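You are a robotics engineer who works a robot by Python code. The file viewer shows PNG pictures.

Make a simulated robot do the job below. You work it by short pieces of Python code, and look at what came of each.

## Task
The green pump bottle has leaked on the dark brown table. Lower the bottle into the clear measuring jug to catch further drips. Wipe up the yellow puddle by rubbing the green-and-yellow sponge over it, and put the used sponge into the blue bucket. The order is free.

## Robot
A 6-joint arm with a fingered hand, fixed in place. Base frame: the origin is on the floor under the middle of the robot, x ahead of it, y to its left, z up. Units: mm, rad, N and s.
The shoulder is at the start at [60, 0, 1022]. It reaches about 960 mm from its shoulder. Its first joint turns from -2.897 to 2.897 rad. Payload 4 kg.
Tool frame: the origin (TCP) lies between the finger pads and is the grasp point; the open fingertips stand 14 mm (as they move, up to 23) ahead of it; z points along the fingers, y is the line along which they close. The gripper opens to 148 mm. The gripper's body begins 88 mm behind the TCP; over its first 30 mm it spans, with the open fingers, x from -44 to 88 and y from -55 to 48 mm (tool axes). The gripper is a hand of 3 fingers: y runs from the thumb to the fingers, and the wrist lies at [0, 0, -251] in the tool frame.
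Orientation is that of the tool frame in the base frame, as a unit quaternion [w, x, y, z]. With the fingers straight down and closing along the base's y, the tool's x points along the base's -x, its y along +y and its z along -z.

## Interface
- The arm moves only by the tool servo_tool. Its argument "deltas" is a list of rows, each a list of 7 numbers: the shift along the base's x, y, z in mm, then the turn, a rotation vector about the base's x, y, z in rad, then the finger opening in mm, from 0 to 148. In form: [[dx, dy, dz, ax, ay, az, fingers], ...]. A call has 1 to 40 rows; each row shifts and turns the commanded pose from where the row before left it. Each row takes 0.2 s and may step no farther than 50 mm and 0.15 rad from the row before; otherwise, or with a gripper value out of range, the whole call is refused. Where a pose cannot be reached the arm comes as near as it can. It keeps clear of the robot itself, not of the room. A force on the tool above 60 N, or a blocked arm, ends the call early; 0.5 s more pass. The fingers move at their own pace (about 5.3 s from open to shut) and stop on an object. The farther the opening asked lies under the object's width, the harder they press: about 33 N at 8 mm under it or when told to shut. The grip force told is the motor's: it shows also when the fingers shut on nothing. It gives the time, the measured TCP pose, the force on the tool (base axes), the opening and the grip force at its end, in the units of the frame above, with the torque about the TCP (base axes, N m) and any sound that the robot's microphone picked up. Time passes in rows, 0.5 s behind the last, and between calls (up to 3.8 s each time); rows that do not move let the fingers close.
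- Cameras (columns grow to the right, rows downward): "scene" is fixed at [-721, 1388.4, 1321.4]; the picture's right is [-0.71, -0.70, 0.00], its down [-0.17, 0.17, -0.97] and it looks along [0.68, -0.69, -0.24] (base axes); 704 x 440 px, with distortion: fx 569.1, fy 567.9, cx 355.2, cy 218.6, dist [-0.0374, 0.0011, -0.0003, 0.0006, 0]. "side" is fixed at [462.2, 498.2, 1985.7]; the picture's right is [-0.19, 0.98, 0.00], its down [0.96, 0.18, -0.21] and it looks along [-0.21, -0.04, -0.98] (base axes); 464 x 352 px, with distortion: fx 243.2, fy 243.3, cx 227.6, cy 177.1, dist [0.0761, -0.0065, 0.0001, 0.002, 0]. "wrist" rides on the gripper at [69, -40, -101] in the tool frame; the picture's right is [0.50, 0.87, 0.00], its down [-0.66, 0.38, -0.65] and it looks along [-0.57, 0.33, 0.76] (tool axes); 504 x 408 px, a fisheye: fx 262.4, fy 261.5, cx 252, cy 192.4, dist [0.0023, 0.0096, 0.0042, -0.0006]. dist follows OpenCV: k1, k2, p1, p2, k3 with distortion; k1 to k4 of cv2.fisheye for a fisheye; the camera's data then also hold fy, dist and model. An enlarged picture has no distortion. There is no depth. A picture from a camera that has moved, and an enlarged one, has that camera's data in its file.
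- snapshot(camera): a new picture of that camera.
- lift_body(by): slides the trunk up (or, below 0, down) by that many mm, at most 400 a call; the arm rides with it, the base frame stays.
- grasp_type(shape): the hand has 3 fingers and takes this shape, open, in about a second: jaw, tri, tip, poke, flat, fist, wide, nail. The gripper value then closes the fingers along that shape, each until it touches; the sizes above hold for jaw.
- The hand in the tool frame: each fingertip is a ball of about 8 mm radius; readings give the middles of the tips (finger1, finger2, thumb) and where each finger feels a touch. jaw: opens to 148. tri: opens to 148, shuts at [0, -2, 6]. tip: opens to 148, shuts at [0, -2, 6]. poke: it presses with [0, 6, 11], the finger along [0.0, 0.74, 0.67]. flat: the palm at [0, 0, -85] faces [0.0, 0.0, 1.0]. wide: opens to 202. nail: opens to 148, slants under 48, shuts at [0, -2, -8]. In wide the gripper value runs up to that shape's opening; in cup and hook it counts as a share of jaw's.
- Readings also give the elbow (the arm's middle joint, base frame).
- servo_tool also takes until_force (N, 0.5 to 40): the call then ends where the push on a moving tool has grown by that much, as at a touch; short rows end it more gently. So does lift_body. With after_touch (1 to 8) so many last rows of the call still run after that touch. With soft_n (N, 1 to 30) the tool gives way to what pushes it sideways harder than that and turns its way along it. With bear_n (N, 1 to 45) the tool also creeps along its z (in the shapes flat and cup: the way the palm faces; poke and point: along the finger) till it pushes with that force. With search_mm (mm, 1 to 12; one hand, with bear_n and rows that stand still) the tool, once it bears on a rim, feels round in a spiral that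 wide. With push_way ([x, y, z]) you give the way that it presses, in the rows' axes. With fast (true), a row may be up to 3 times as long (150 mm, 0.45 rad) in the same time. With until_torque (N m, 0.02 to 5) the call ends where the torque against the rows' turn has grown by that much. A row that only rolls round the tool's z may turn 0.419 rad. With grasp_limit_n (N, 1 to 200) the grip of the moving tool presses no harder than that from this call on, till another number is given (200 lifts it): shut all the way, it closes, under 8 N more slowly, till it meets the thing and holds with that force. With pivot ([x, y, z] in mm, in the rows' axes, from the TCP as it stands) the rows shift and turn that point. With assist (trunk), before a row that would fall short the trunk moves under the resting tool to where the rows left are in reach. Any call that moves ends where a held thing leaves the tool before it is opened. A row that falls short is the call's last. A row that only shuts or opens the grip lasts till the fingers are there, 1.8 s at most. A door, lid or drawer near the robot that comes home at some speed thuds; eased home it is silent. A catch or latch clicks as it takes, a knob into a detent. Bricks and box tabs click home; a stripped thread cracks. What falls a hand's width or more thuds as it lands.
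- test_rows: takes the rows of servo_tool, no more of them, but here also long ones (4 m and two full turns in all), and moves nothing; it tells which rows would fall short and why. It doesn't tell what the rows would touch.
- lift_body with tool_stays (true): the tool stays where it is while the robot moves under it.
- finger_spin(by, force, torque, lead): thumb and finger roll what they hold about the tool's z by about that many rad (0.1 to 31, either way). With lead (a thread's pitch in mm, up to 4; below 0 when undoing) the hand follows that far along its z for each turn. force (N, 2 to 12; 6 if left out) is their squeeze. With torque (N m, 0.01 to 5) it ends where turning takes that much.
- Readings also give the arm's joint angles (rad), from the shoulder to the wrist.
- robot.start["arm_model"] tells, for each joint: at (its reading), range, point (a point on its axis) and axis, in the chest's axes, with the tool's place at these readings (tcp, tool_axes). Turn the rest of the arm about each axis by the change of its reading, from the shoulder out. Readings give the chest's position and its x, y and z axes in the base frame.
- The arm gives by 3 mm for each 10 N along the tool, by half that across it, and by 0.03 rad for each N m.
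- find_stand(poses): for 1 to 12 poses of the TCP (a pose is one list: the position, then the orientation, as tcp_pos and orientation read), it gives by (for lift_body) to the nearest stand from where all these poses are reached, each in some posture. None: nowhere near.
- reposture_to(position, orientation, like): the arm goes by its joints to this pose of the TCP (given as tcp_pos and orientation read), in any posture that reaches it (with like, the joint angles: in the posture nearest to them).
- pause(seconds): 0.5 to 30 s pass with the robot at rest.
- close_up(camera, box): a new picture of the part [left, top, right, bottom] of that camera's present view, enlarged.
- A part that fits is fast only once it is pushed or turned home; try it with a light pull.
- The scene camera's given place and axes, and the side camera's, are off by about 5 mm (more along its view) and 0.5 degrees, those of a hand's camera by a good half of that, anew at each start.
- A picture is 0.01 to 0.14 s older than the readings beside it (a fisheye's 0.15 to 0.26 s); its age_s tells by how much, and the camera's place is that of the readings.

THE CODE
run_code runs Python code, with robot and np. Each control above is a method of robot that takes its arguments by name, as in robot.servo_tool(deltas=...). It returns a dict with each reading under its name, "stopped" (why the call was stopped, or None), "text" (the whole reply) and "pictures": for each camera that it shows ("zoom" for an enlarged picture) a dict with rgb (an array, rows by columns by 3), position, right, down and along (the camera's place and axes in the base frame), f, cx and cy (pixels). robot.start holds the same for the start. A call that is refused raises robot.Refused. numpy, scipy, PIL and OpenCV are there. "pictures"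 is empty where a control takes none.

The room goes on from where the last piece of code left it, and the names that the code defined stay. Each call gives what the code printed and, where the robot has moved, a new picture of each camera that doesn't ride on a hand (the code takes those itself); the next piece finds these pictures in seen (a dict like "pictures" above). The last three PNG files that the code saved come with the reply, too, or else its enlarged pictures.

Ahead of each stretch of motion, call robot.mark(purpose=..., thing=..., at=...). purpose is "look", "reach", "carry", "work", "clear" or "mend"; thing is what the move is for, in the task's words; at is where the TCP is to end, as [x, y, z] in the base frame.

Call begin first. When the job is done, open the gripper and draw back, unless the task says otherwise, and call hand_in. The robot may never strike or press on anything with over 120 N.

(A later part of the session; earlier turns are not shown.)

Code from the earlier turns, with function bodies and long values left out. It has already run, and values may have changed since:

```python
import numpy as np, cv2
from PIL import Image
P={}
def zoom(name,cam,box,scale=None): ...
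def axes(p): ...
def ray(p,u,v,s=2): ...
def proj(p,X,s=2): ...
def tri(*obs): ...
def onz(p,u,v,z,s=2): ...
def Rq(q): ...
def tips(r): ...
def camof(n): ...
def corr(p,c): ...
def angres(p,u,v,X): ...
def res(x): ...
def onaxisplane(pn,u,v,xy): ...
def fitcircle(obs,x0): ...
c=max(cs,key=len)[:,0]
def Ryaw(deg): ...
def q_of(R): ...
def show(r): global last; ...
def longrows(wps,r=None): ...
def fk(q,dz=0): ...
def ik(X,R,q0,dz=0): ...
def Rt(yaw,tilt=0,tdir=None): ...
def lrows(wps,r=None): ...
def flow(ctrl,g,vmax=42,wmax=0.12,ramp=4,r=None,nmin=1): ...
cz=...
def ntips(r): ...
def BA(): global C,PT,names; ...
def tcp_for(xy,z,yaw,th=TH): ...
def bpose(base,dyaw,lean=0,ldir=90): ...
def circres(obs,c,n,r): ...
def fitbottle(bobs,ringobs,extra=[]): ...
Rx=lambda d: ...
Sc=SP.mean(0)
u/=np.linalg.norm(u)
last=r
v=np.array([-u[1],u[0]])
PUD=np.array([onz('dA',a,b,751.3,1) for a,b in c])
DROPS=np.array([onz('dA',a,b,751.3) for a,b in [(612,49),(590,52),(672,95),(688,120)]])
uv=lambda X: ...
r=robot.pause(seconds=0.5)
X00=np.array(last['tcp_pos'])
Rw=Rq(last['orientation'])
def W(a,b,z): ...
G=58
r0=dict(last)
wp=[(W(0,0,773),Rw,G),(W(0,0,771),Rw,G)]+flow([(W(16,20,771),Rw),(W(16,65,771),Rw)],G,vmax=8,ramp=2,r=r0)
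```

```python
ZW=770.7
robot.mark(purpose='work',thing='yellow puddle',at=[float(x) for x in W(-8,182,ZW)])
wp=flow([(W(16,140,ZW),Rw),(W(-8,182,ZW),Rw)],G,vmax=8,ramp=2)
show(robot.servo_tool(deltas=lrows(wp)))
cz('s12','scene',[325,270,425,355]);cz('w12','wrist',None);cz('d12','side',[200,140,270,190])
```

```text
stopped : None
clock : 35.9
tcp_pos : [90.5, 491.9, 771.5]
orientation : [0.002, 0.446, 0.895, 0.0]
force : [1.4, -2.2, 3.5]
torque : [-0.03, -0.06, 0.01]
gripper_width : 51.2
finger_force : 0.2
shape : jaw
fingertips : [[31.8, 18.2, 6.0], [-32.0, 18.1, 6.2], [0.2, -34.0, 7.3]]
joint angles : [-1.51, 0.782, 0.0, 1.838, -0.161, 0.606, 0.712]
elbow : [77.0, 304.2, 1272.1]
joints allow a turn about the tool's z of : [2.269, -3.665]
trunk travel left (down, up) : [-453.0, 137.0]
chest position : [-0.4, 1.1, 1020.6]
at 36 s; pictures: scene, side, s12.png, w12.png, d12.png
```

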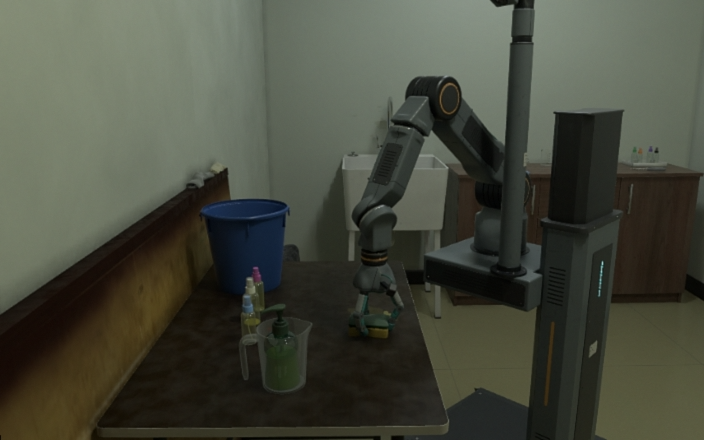

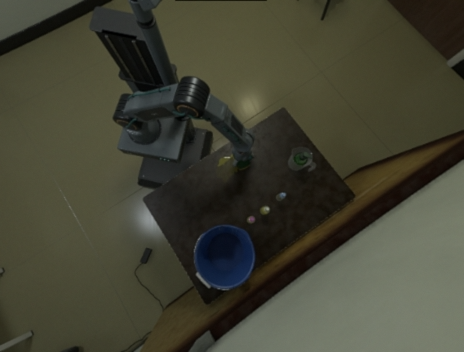

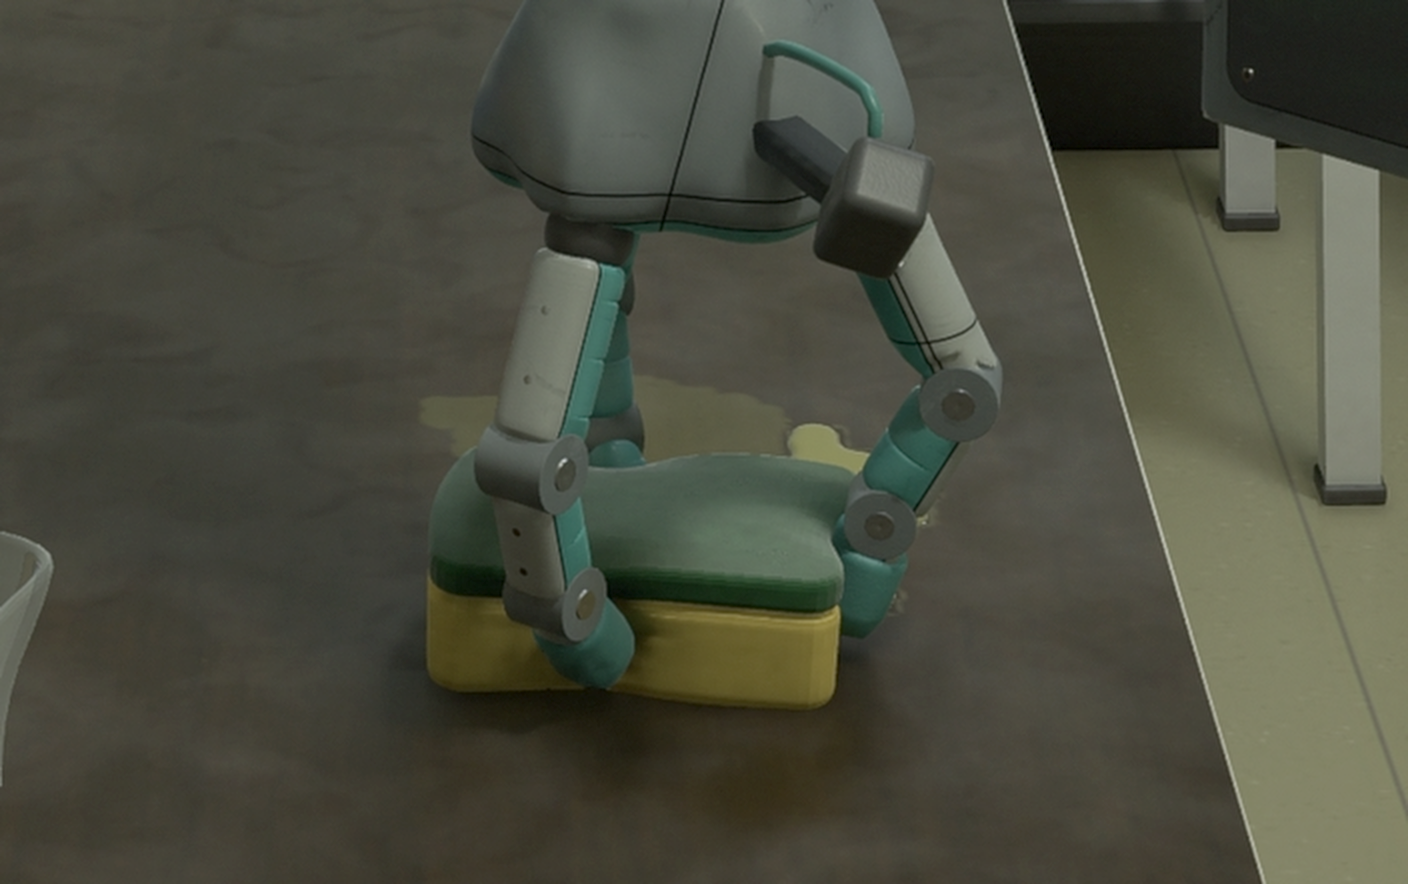

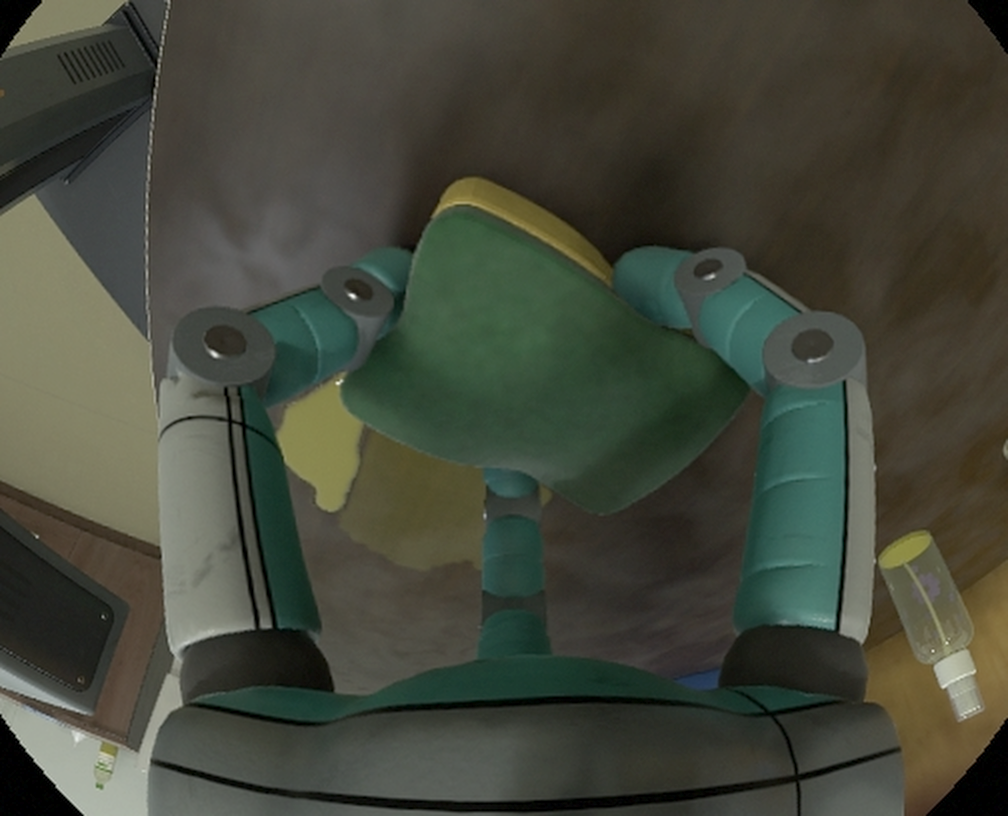

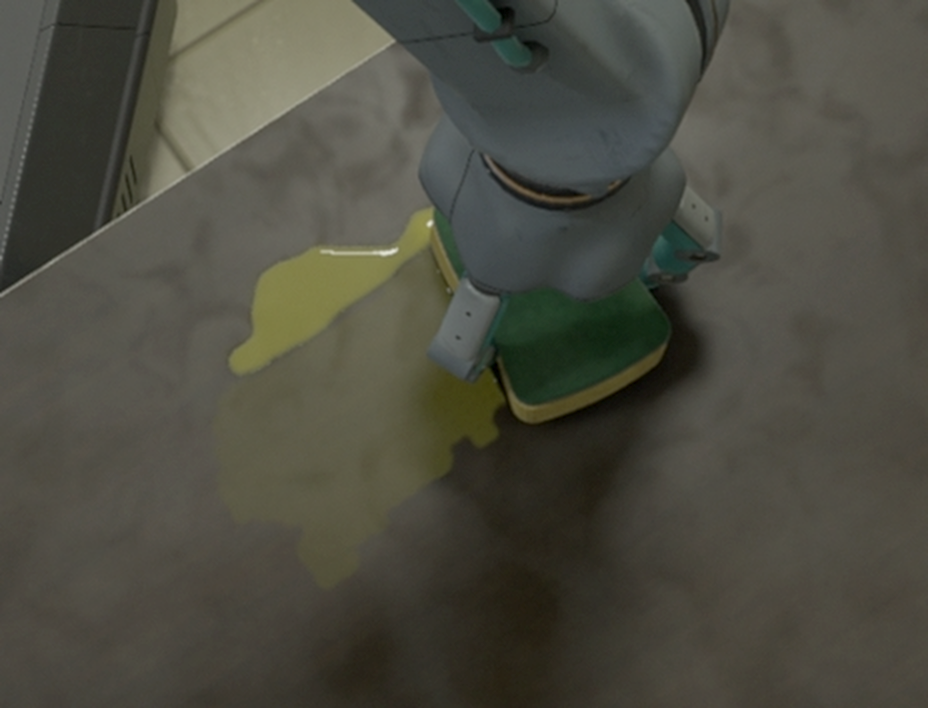

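```python
robot.mark(purpose='work',thing='yellow puddle',at=[float(x) for x in W(0,15,ZW)])
wp=flow([(W(-38,188,ZW),Rw),(W(-38,100,ZW),Rw),(W(-36,15,ZW),Rw),(W(0,15,ZW),Rw)],G,vmax=10,ramp=2)
show(robot.servo_tool(deltas=lrows(wp)))
cz('s13','scene',[325,270,425,355]);cz('w13','wrist',None);cz('d13','side',[200,140,270,190])
```

```text
stopped : None
clock : 41.0
tcp_pos : [196.6, 362.4, 770.9]
orientation : [-0.003, 0.445, 0.895, 0.001]
force : [-2.2, -1.4, 2.1]
torque : [0.01, 0.02, 0.0]
gripper_width : 50.7
finger_force : 0.4
shape : jaw
fingertips : [[31.9, 16.6, 5.4], [-31.2, 17.6, 7.5], [0.2, -34.0, 7.3]]
joint angles : [-1.204, 0.646, 0.0, 2.225, -0.058, 0.309, 0.457]
elbow : [156.5, 250.0, 1314.7]
joints allow a turn about the tool's z of : [2.443, -3.491]
trunk travel left (down, up) : [-453.0, 137.0]
chest position : [-0.3, 0.9, 1020.6]
at 41 s; pictures: scene, side, s13.png, w13.png, d13.png
```

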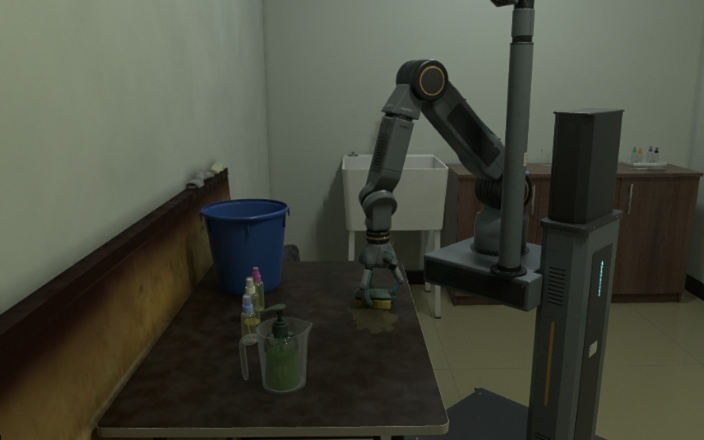

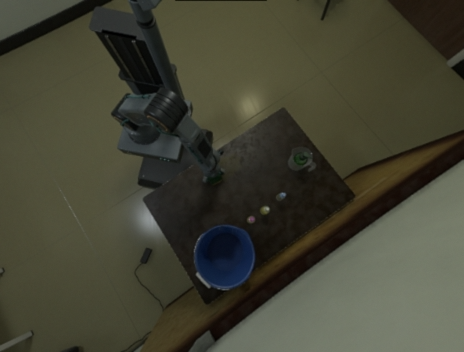

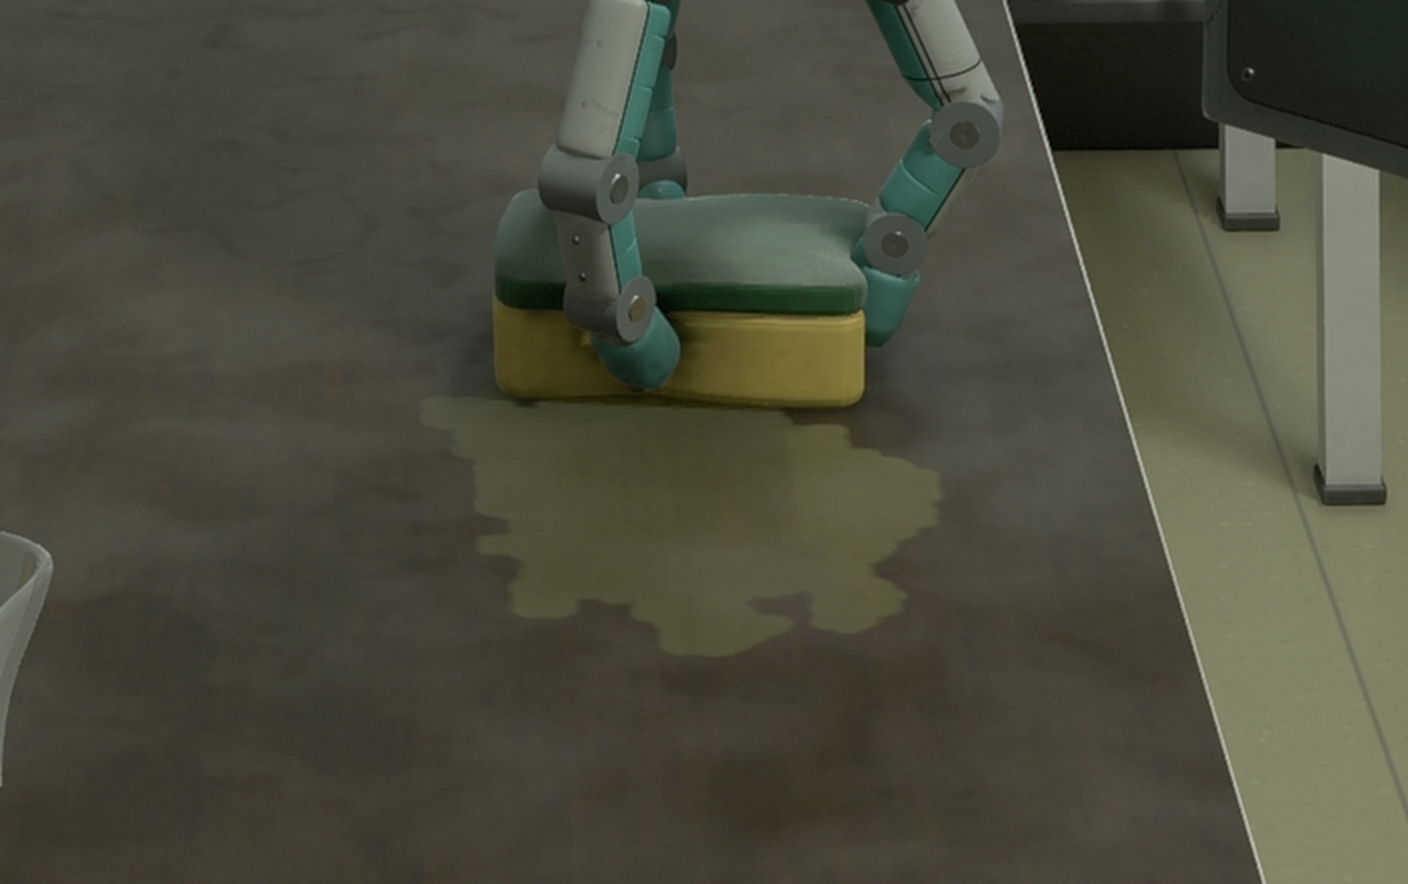

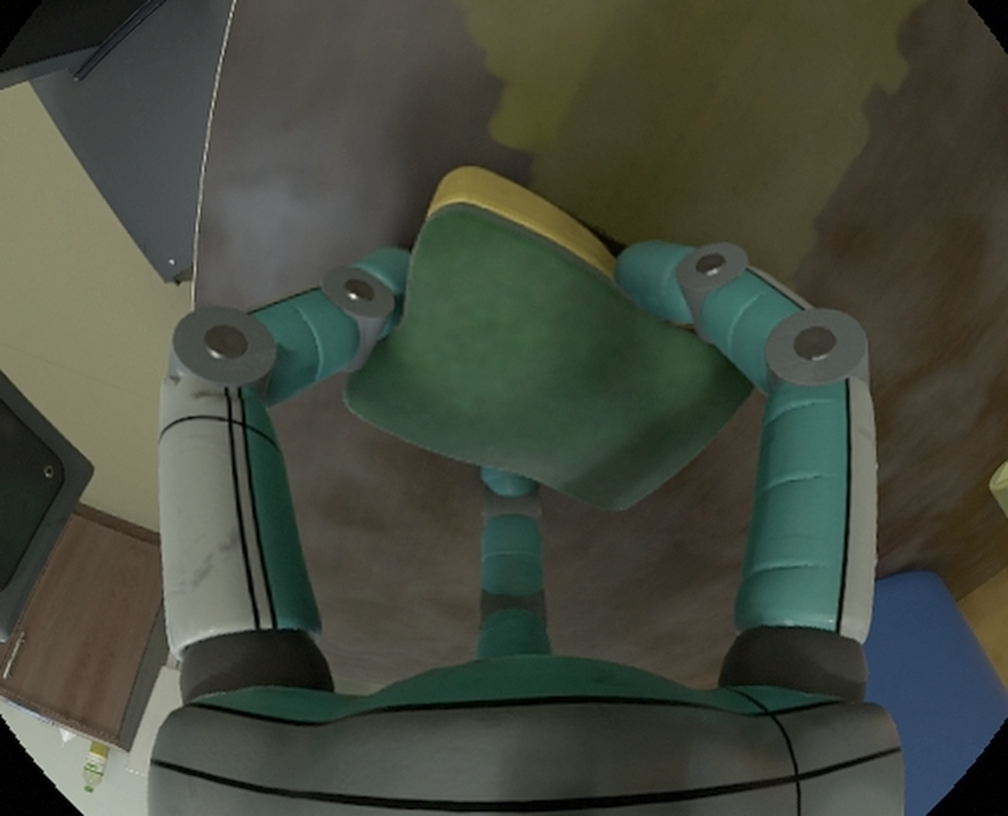

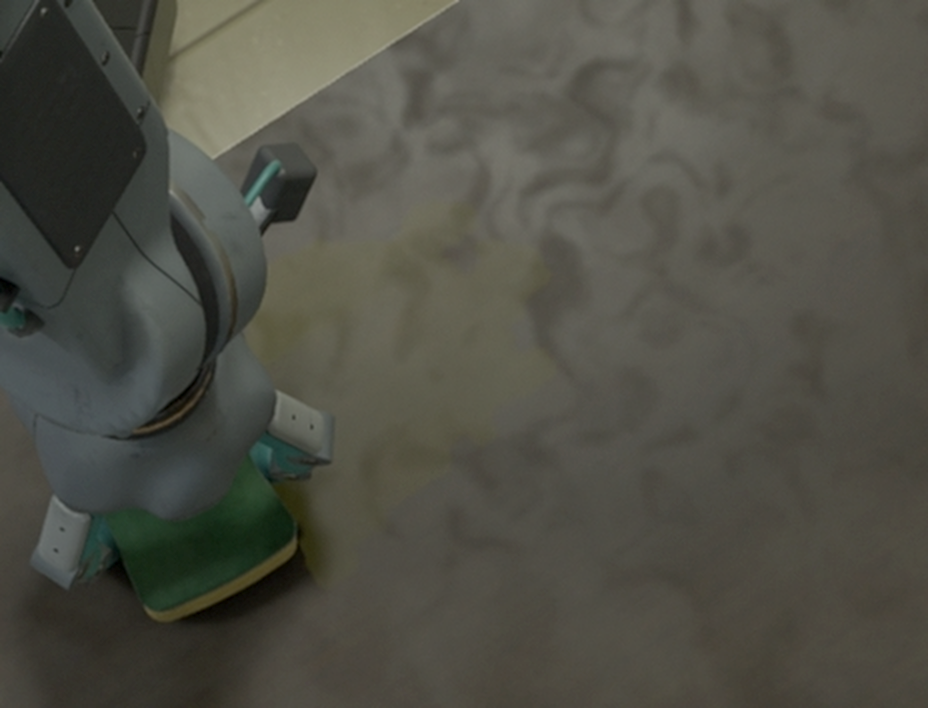

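```python
def rect(name):
    U,V=np.meshgrid(np.arange(110,-130,-.5),np.arange(-20,240,.5))
    X=np.c_[Sc[:2]+U.reshape(-1,1)*u+V.reshape(-1,1)*v,np.full(U.size,751.2)]
    q=proj(name,X,1).astype(np.float32)
    return cv2.remap(P[name]['rgb'],q[:,0].reshape(U.shape),q[:,1].reshape(U.shape),cv2.INTER_LINEAR)
def yel(name):
    im=cv2.GaussianBlur(rect(name).astype(np.float32),(0,0),2);return ((im[...,0]+im[...,1])/2-im[...,2])/((im[...,0]+im[...,1])/2+1)
def film(ns):
    out=[]
    for n in ns:
        y=yel(n);a=np.clip(rect(n).astype(float)*2.6,0,255).astype(np.uint8)
        b=cv2.applyColorMap(np.clip((y-.05)*500,0,255).astype(np.uint8),cv2.COLORMAP_VIRIDIS)[...,::-1].copy()
        for aa,bb_ in uv(PUD)[::6]: cv2.circle(b,(int((110-aa)*2),int((bb_+20)*2)),1,(255,0,0),-1)
        out.append(np.vstack([a,b]))
        print(n,[round(float(y[int((bb_+20)*2)-8:int((bb_+20)*2)+8,int((110-aa)*2)-8:int((110-aa)*2)+8].mean()),3) for aa,bb_ in [(42,60),(25,100),(-15,100),(-52,100),(-18,165),(70,100),(-90,110)]])
    Image.fromarray(np.hstack(out)).save('film.png')
ZW=769.3
loop=[(26,25),(22,110),(8,200),(-38,200),(-38,110),(-34,25)]
pts=loop*2+[(0,10)]
robot.mark(purpose='work',thing='yellow puddle',at=[float(x) for x in W(0,10,ZW)])
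wp=flow([(W(a,b,ZW),Rw) for a,b in pts],G,vmax=24,ramp=2);print(len(wp))
show(robot.servo_tool(deltas=lrows(wp)))
cz('s14','scene',[325,270,425,355]);cz('w14','wrist',None);film(['s13','s14'])
```

```text
37
stopped : None
clock : 48.9
tcp_pos : [199.7, 358.0, 768.4]
orientation : [-0.003, 0.445, 0.895, -0.001]
force : [-2.8, -0.4, 4.7]
torque : [0.0, 0.03, 0.01]
gripper_width : 50.6
finger_force : 0.1
shape : jaw
fingertips : [[32.8, 16.1, 6.3], [-30.9, 17.3, 6.2], [0.2, -34.0, 7.3]]
joint angles : [-1.194, 0.651, 0.0, 2.232, -0.049, 0.3, 0.447]
elbow : [156.6, 247.0, 1312.2]
joints allow a turn about the tool's z of : [2.443, -3.491]
trunk travel left (down, up) : [-453.0, 137.0]
chest position : [-0.5, 0.9, 1020.6]
s13 [0.319, 0.356, 0.43, 0.337, 0.344, 0.241, 0.181]
s14 [0.295, 0.317, 0.414, 0.262, 0.299, 0.242, 0.181]
at 49 s; pictures: scene, side, s14.png, w14.png, film.png
```

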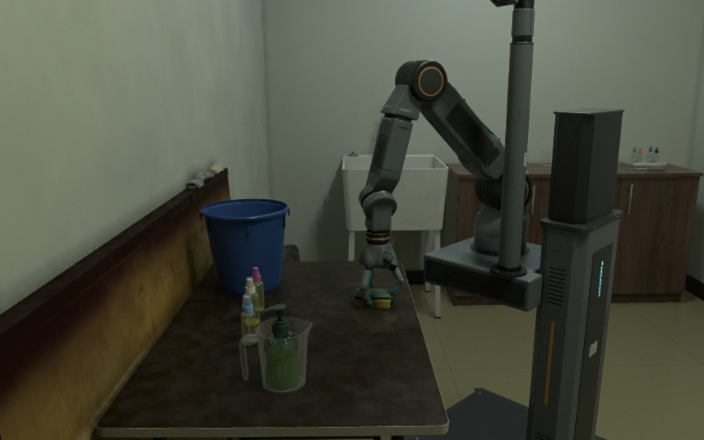

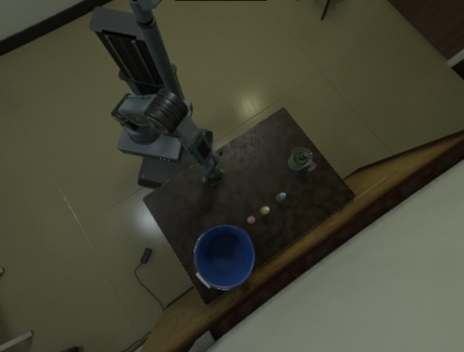

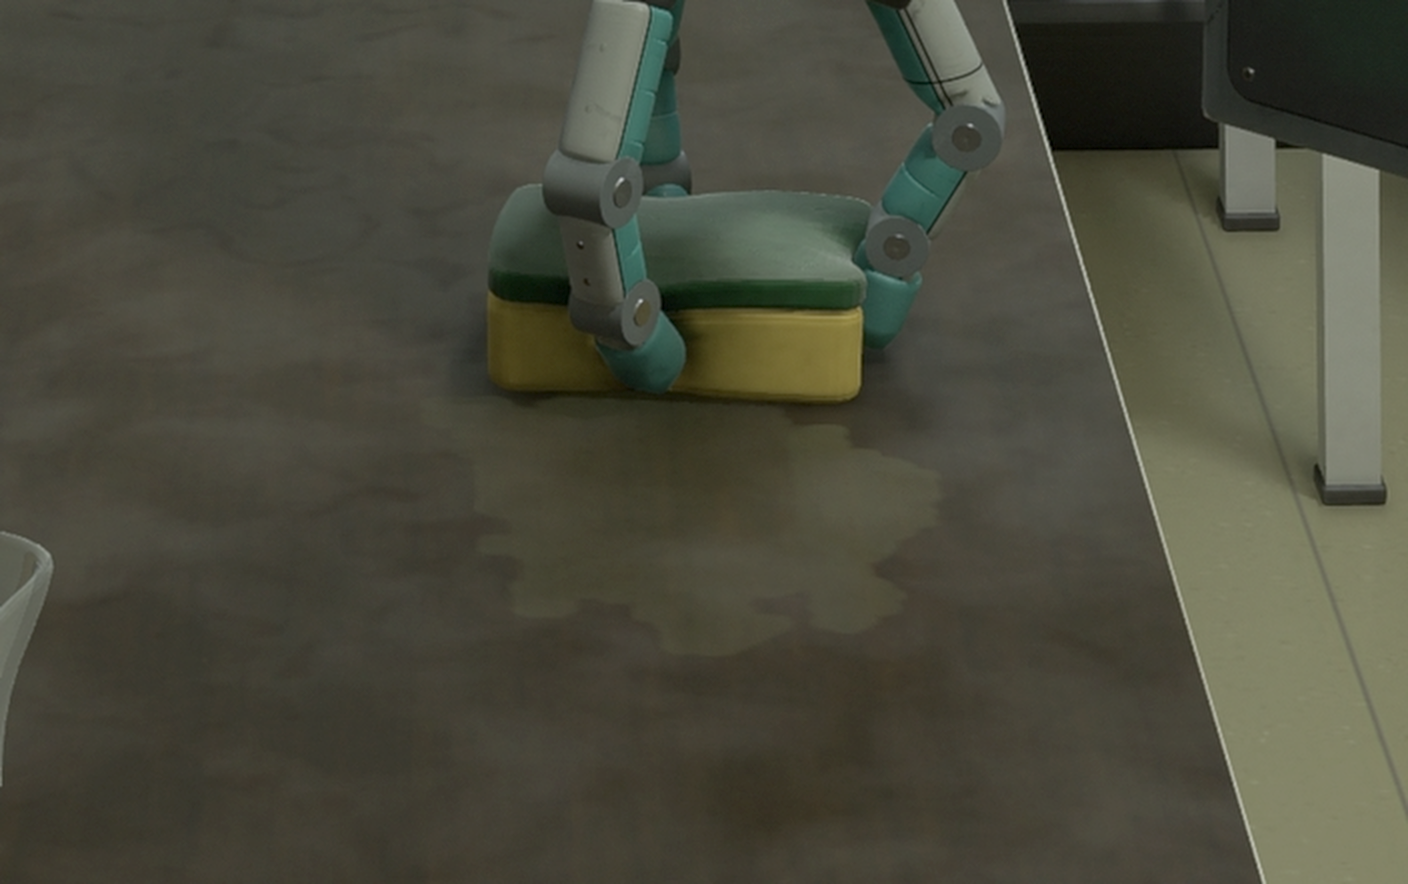

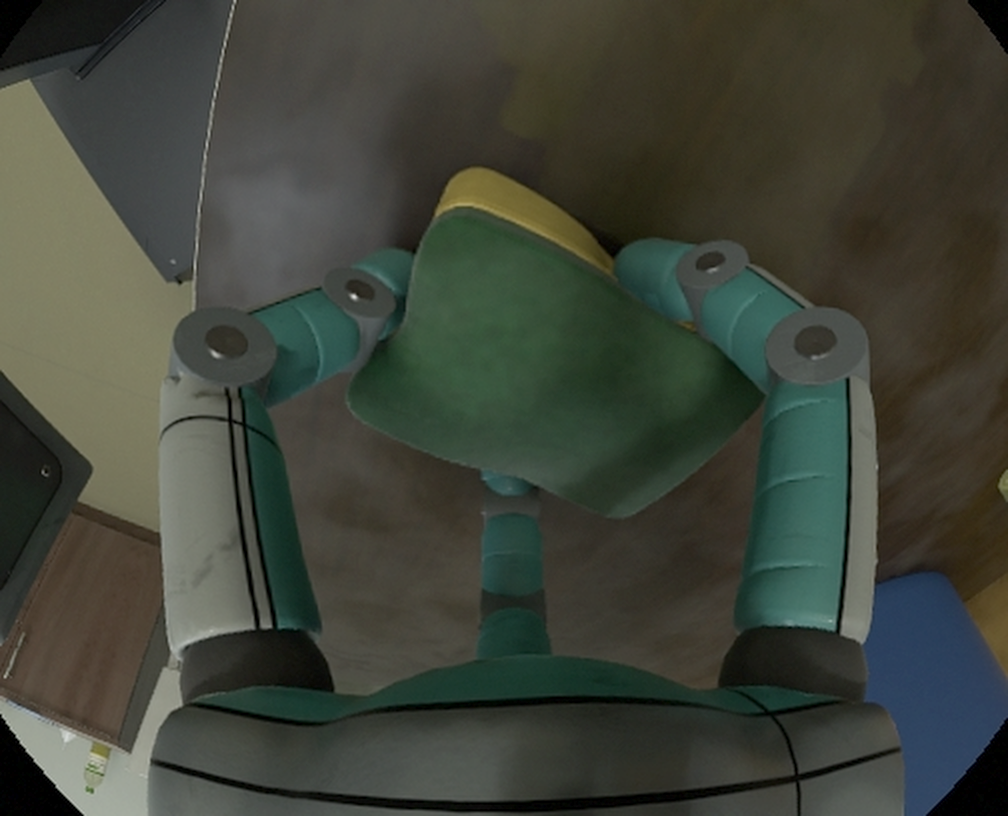

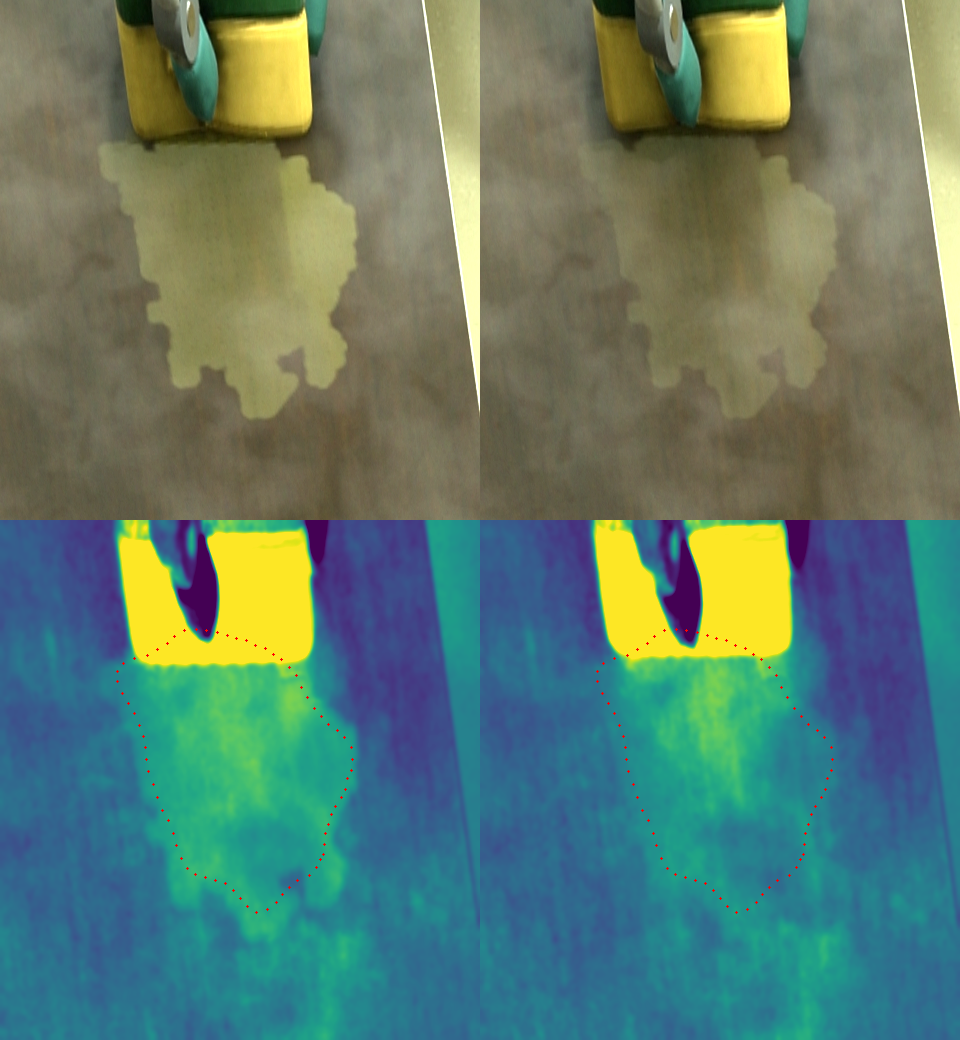

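```python
ZW=last['tcp_pos'][2]
loop=[(22,25),(14,110),(2,205),(-42,205),(-42,110),(-36,25)]
pts=loop*2+[(0,8)]
robot.mark(purpose='work',thing='yellow puddle',at=[float(x) for x in W(0,8,ZW)])
Rc=Rq(last['orientation'])
wp=flow([(W(a,b,ZW),Rc) for a,b in pts],G,vmax=24,ramp=2);print(len(wp))
show(robot.servo_tool(deltas=lrows(wp)))
cz('s15','scene',[325,270,425,355]);cz('w15','wrist',None)
def film(ns):
    Image.fromarray(np.hstack([np.clip((rect(n).astype(float)/np.median(rect(n)[440:,:400])*48-20)*4.5,0,255).astype(np.uint8) for n in ns])).save('film.png')
film(['s13','s14','s15'])
```

```text
37
stopped : None
clock : 56.9
tcp_pos : [202.2, 358.2, 769.1]
orientation : [-0.003, 0.445, 0.895, -0.001]
force : [-2.2, -0.1, 2.5]
torque : [0.02, 0.04, -0.01]
gripper_width : 50.4
finger_force : 0.6
shape : jaw
fingertips : [[30.9, 16.8, 5.3], [-30.9, 17.3, 6.2], [-0.6, -33.4, 6.9]]
joint angles : [-1.185, 0.649, 0.0, 2.229, -0.054, 0.305, 0.438]
elbow : [159.8, 244.5, 1309.8]
joints allow a turn about the tool's z of : [2.443, -3.491]
trunk travel left (down, up) : [-453.0, 137.0]
chest position : [-0.4, 0.9, 1020.6]
at 57 s; pictures: scene, side, s15.png, w15.png, film.png
```

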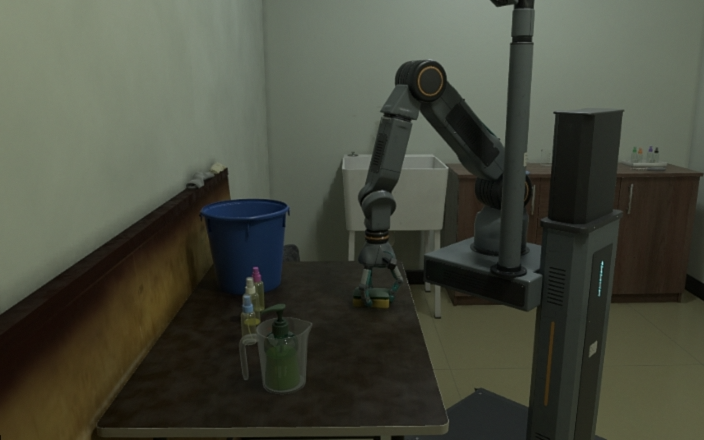

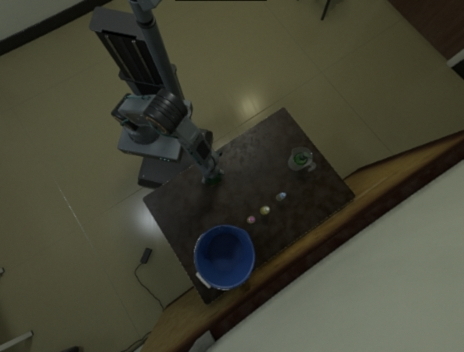

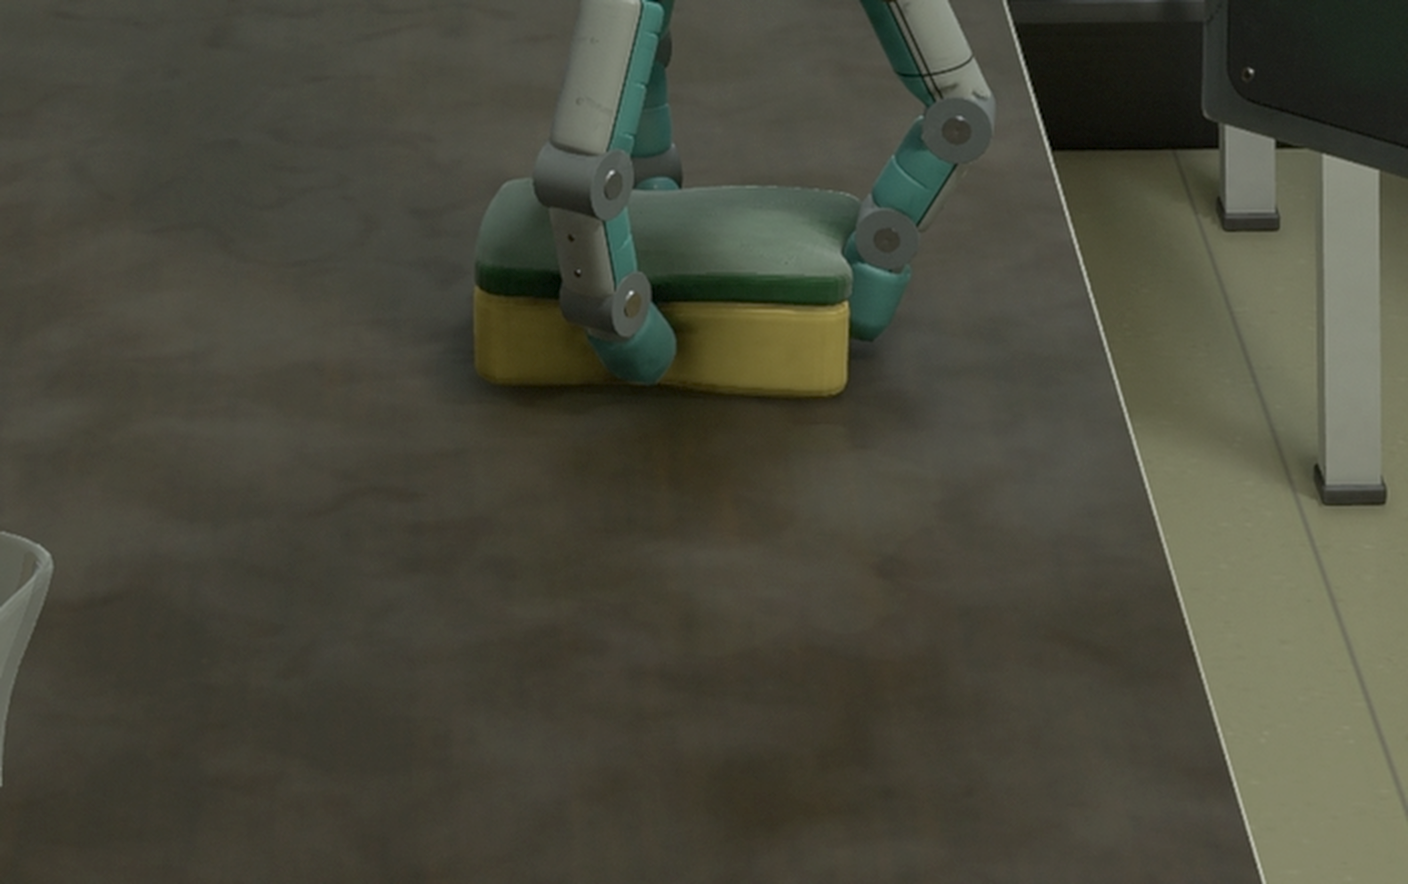

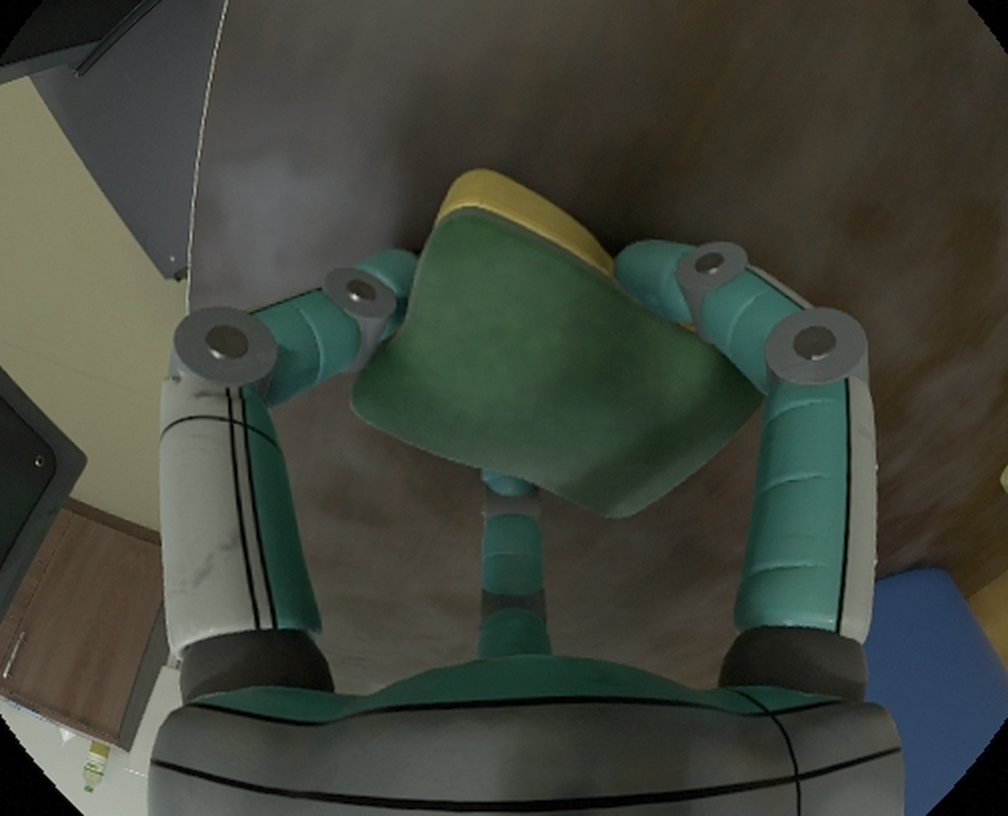

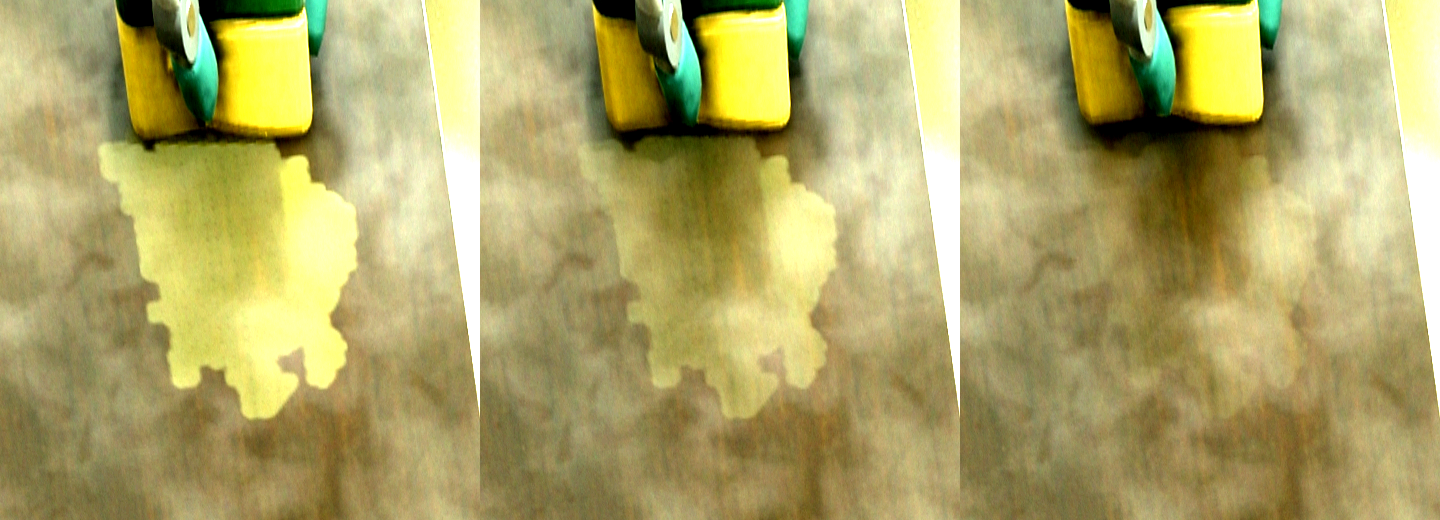

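```python
ZW=last['tcp_pos'][2]
loop=[(20,25),(12,110),(0,205),(-42,205),(-42,110),(-36,25)]
pts=loop*2+[(0,8)]
robot.mark(purpose='work',thing='yellow puddle',at=[float(x) for x in W(0,8,ZW)])
Rc=Rq(last['orientation'])
wp=flow([(W(a,b,ZW),Rc) for a,b in pts],G,vmax=24,ramp=2);print(len(wp))
show(robot.servo_tool(deltas=lrows(wp)))
cz('s16','scene',[325,270,425,355]);cz('w16','wrist',None)
film(['s14','s15','s16'])
```

```text
37
stopped : None
clock : 64.8
tcp_pos : [202.1, 358.3, 769.5]
orientation : [-0.003, 0.445, 0.896, -0.001]
force : [-1.6, -0.6, 1.8]
torque : [-0.02, 0.04, 0.02]
gripper_width : 50.4
finger_force : 0.8
shape : jaw
fingertips : [[30.9, 16.8, 5.3], [-30.9, 17.3, 6.2], [-0.6, -33.4, 6.9]]
joint angles : [-1.187, 0.648, 0.0, 2.229, -0.056, 0.305, 0.44]
elbow : [159.8, 244.5, 1309.8]
joints allow a turn about the tool's z of : [2.443, -3.491]
trunk travel left (down, up) : [-453.0, 137.0]
chest position : [-0.4, 0.9, 1020.6]
at 65 s; pictures: scene, side, s16.png, w16.png, film.png
```

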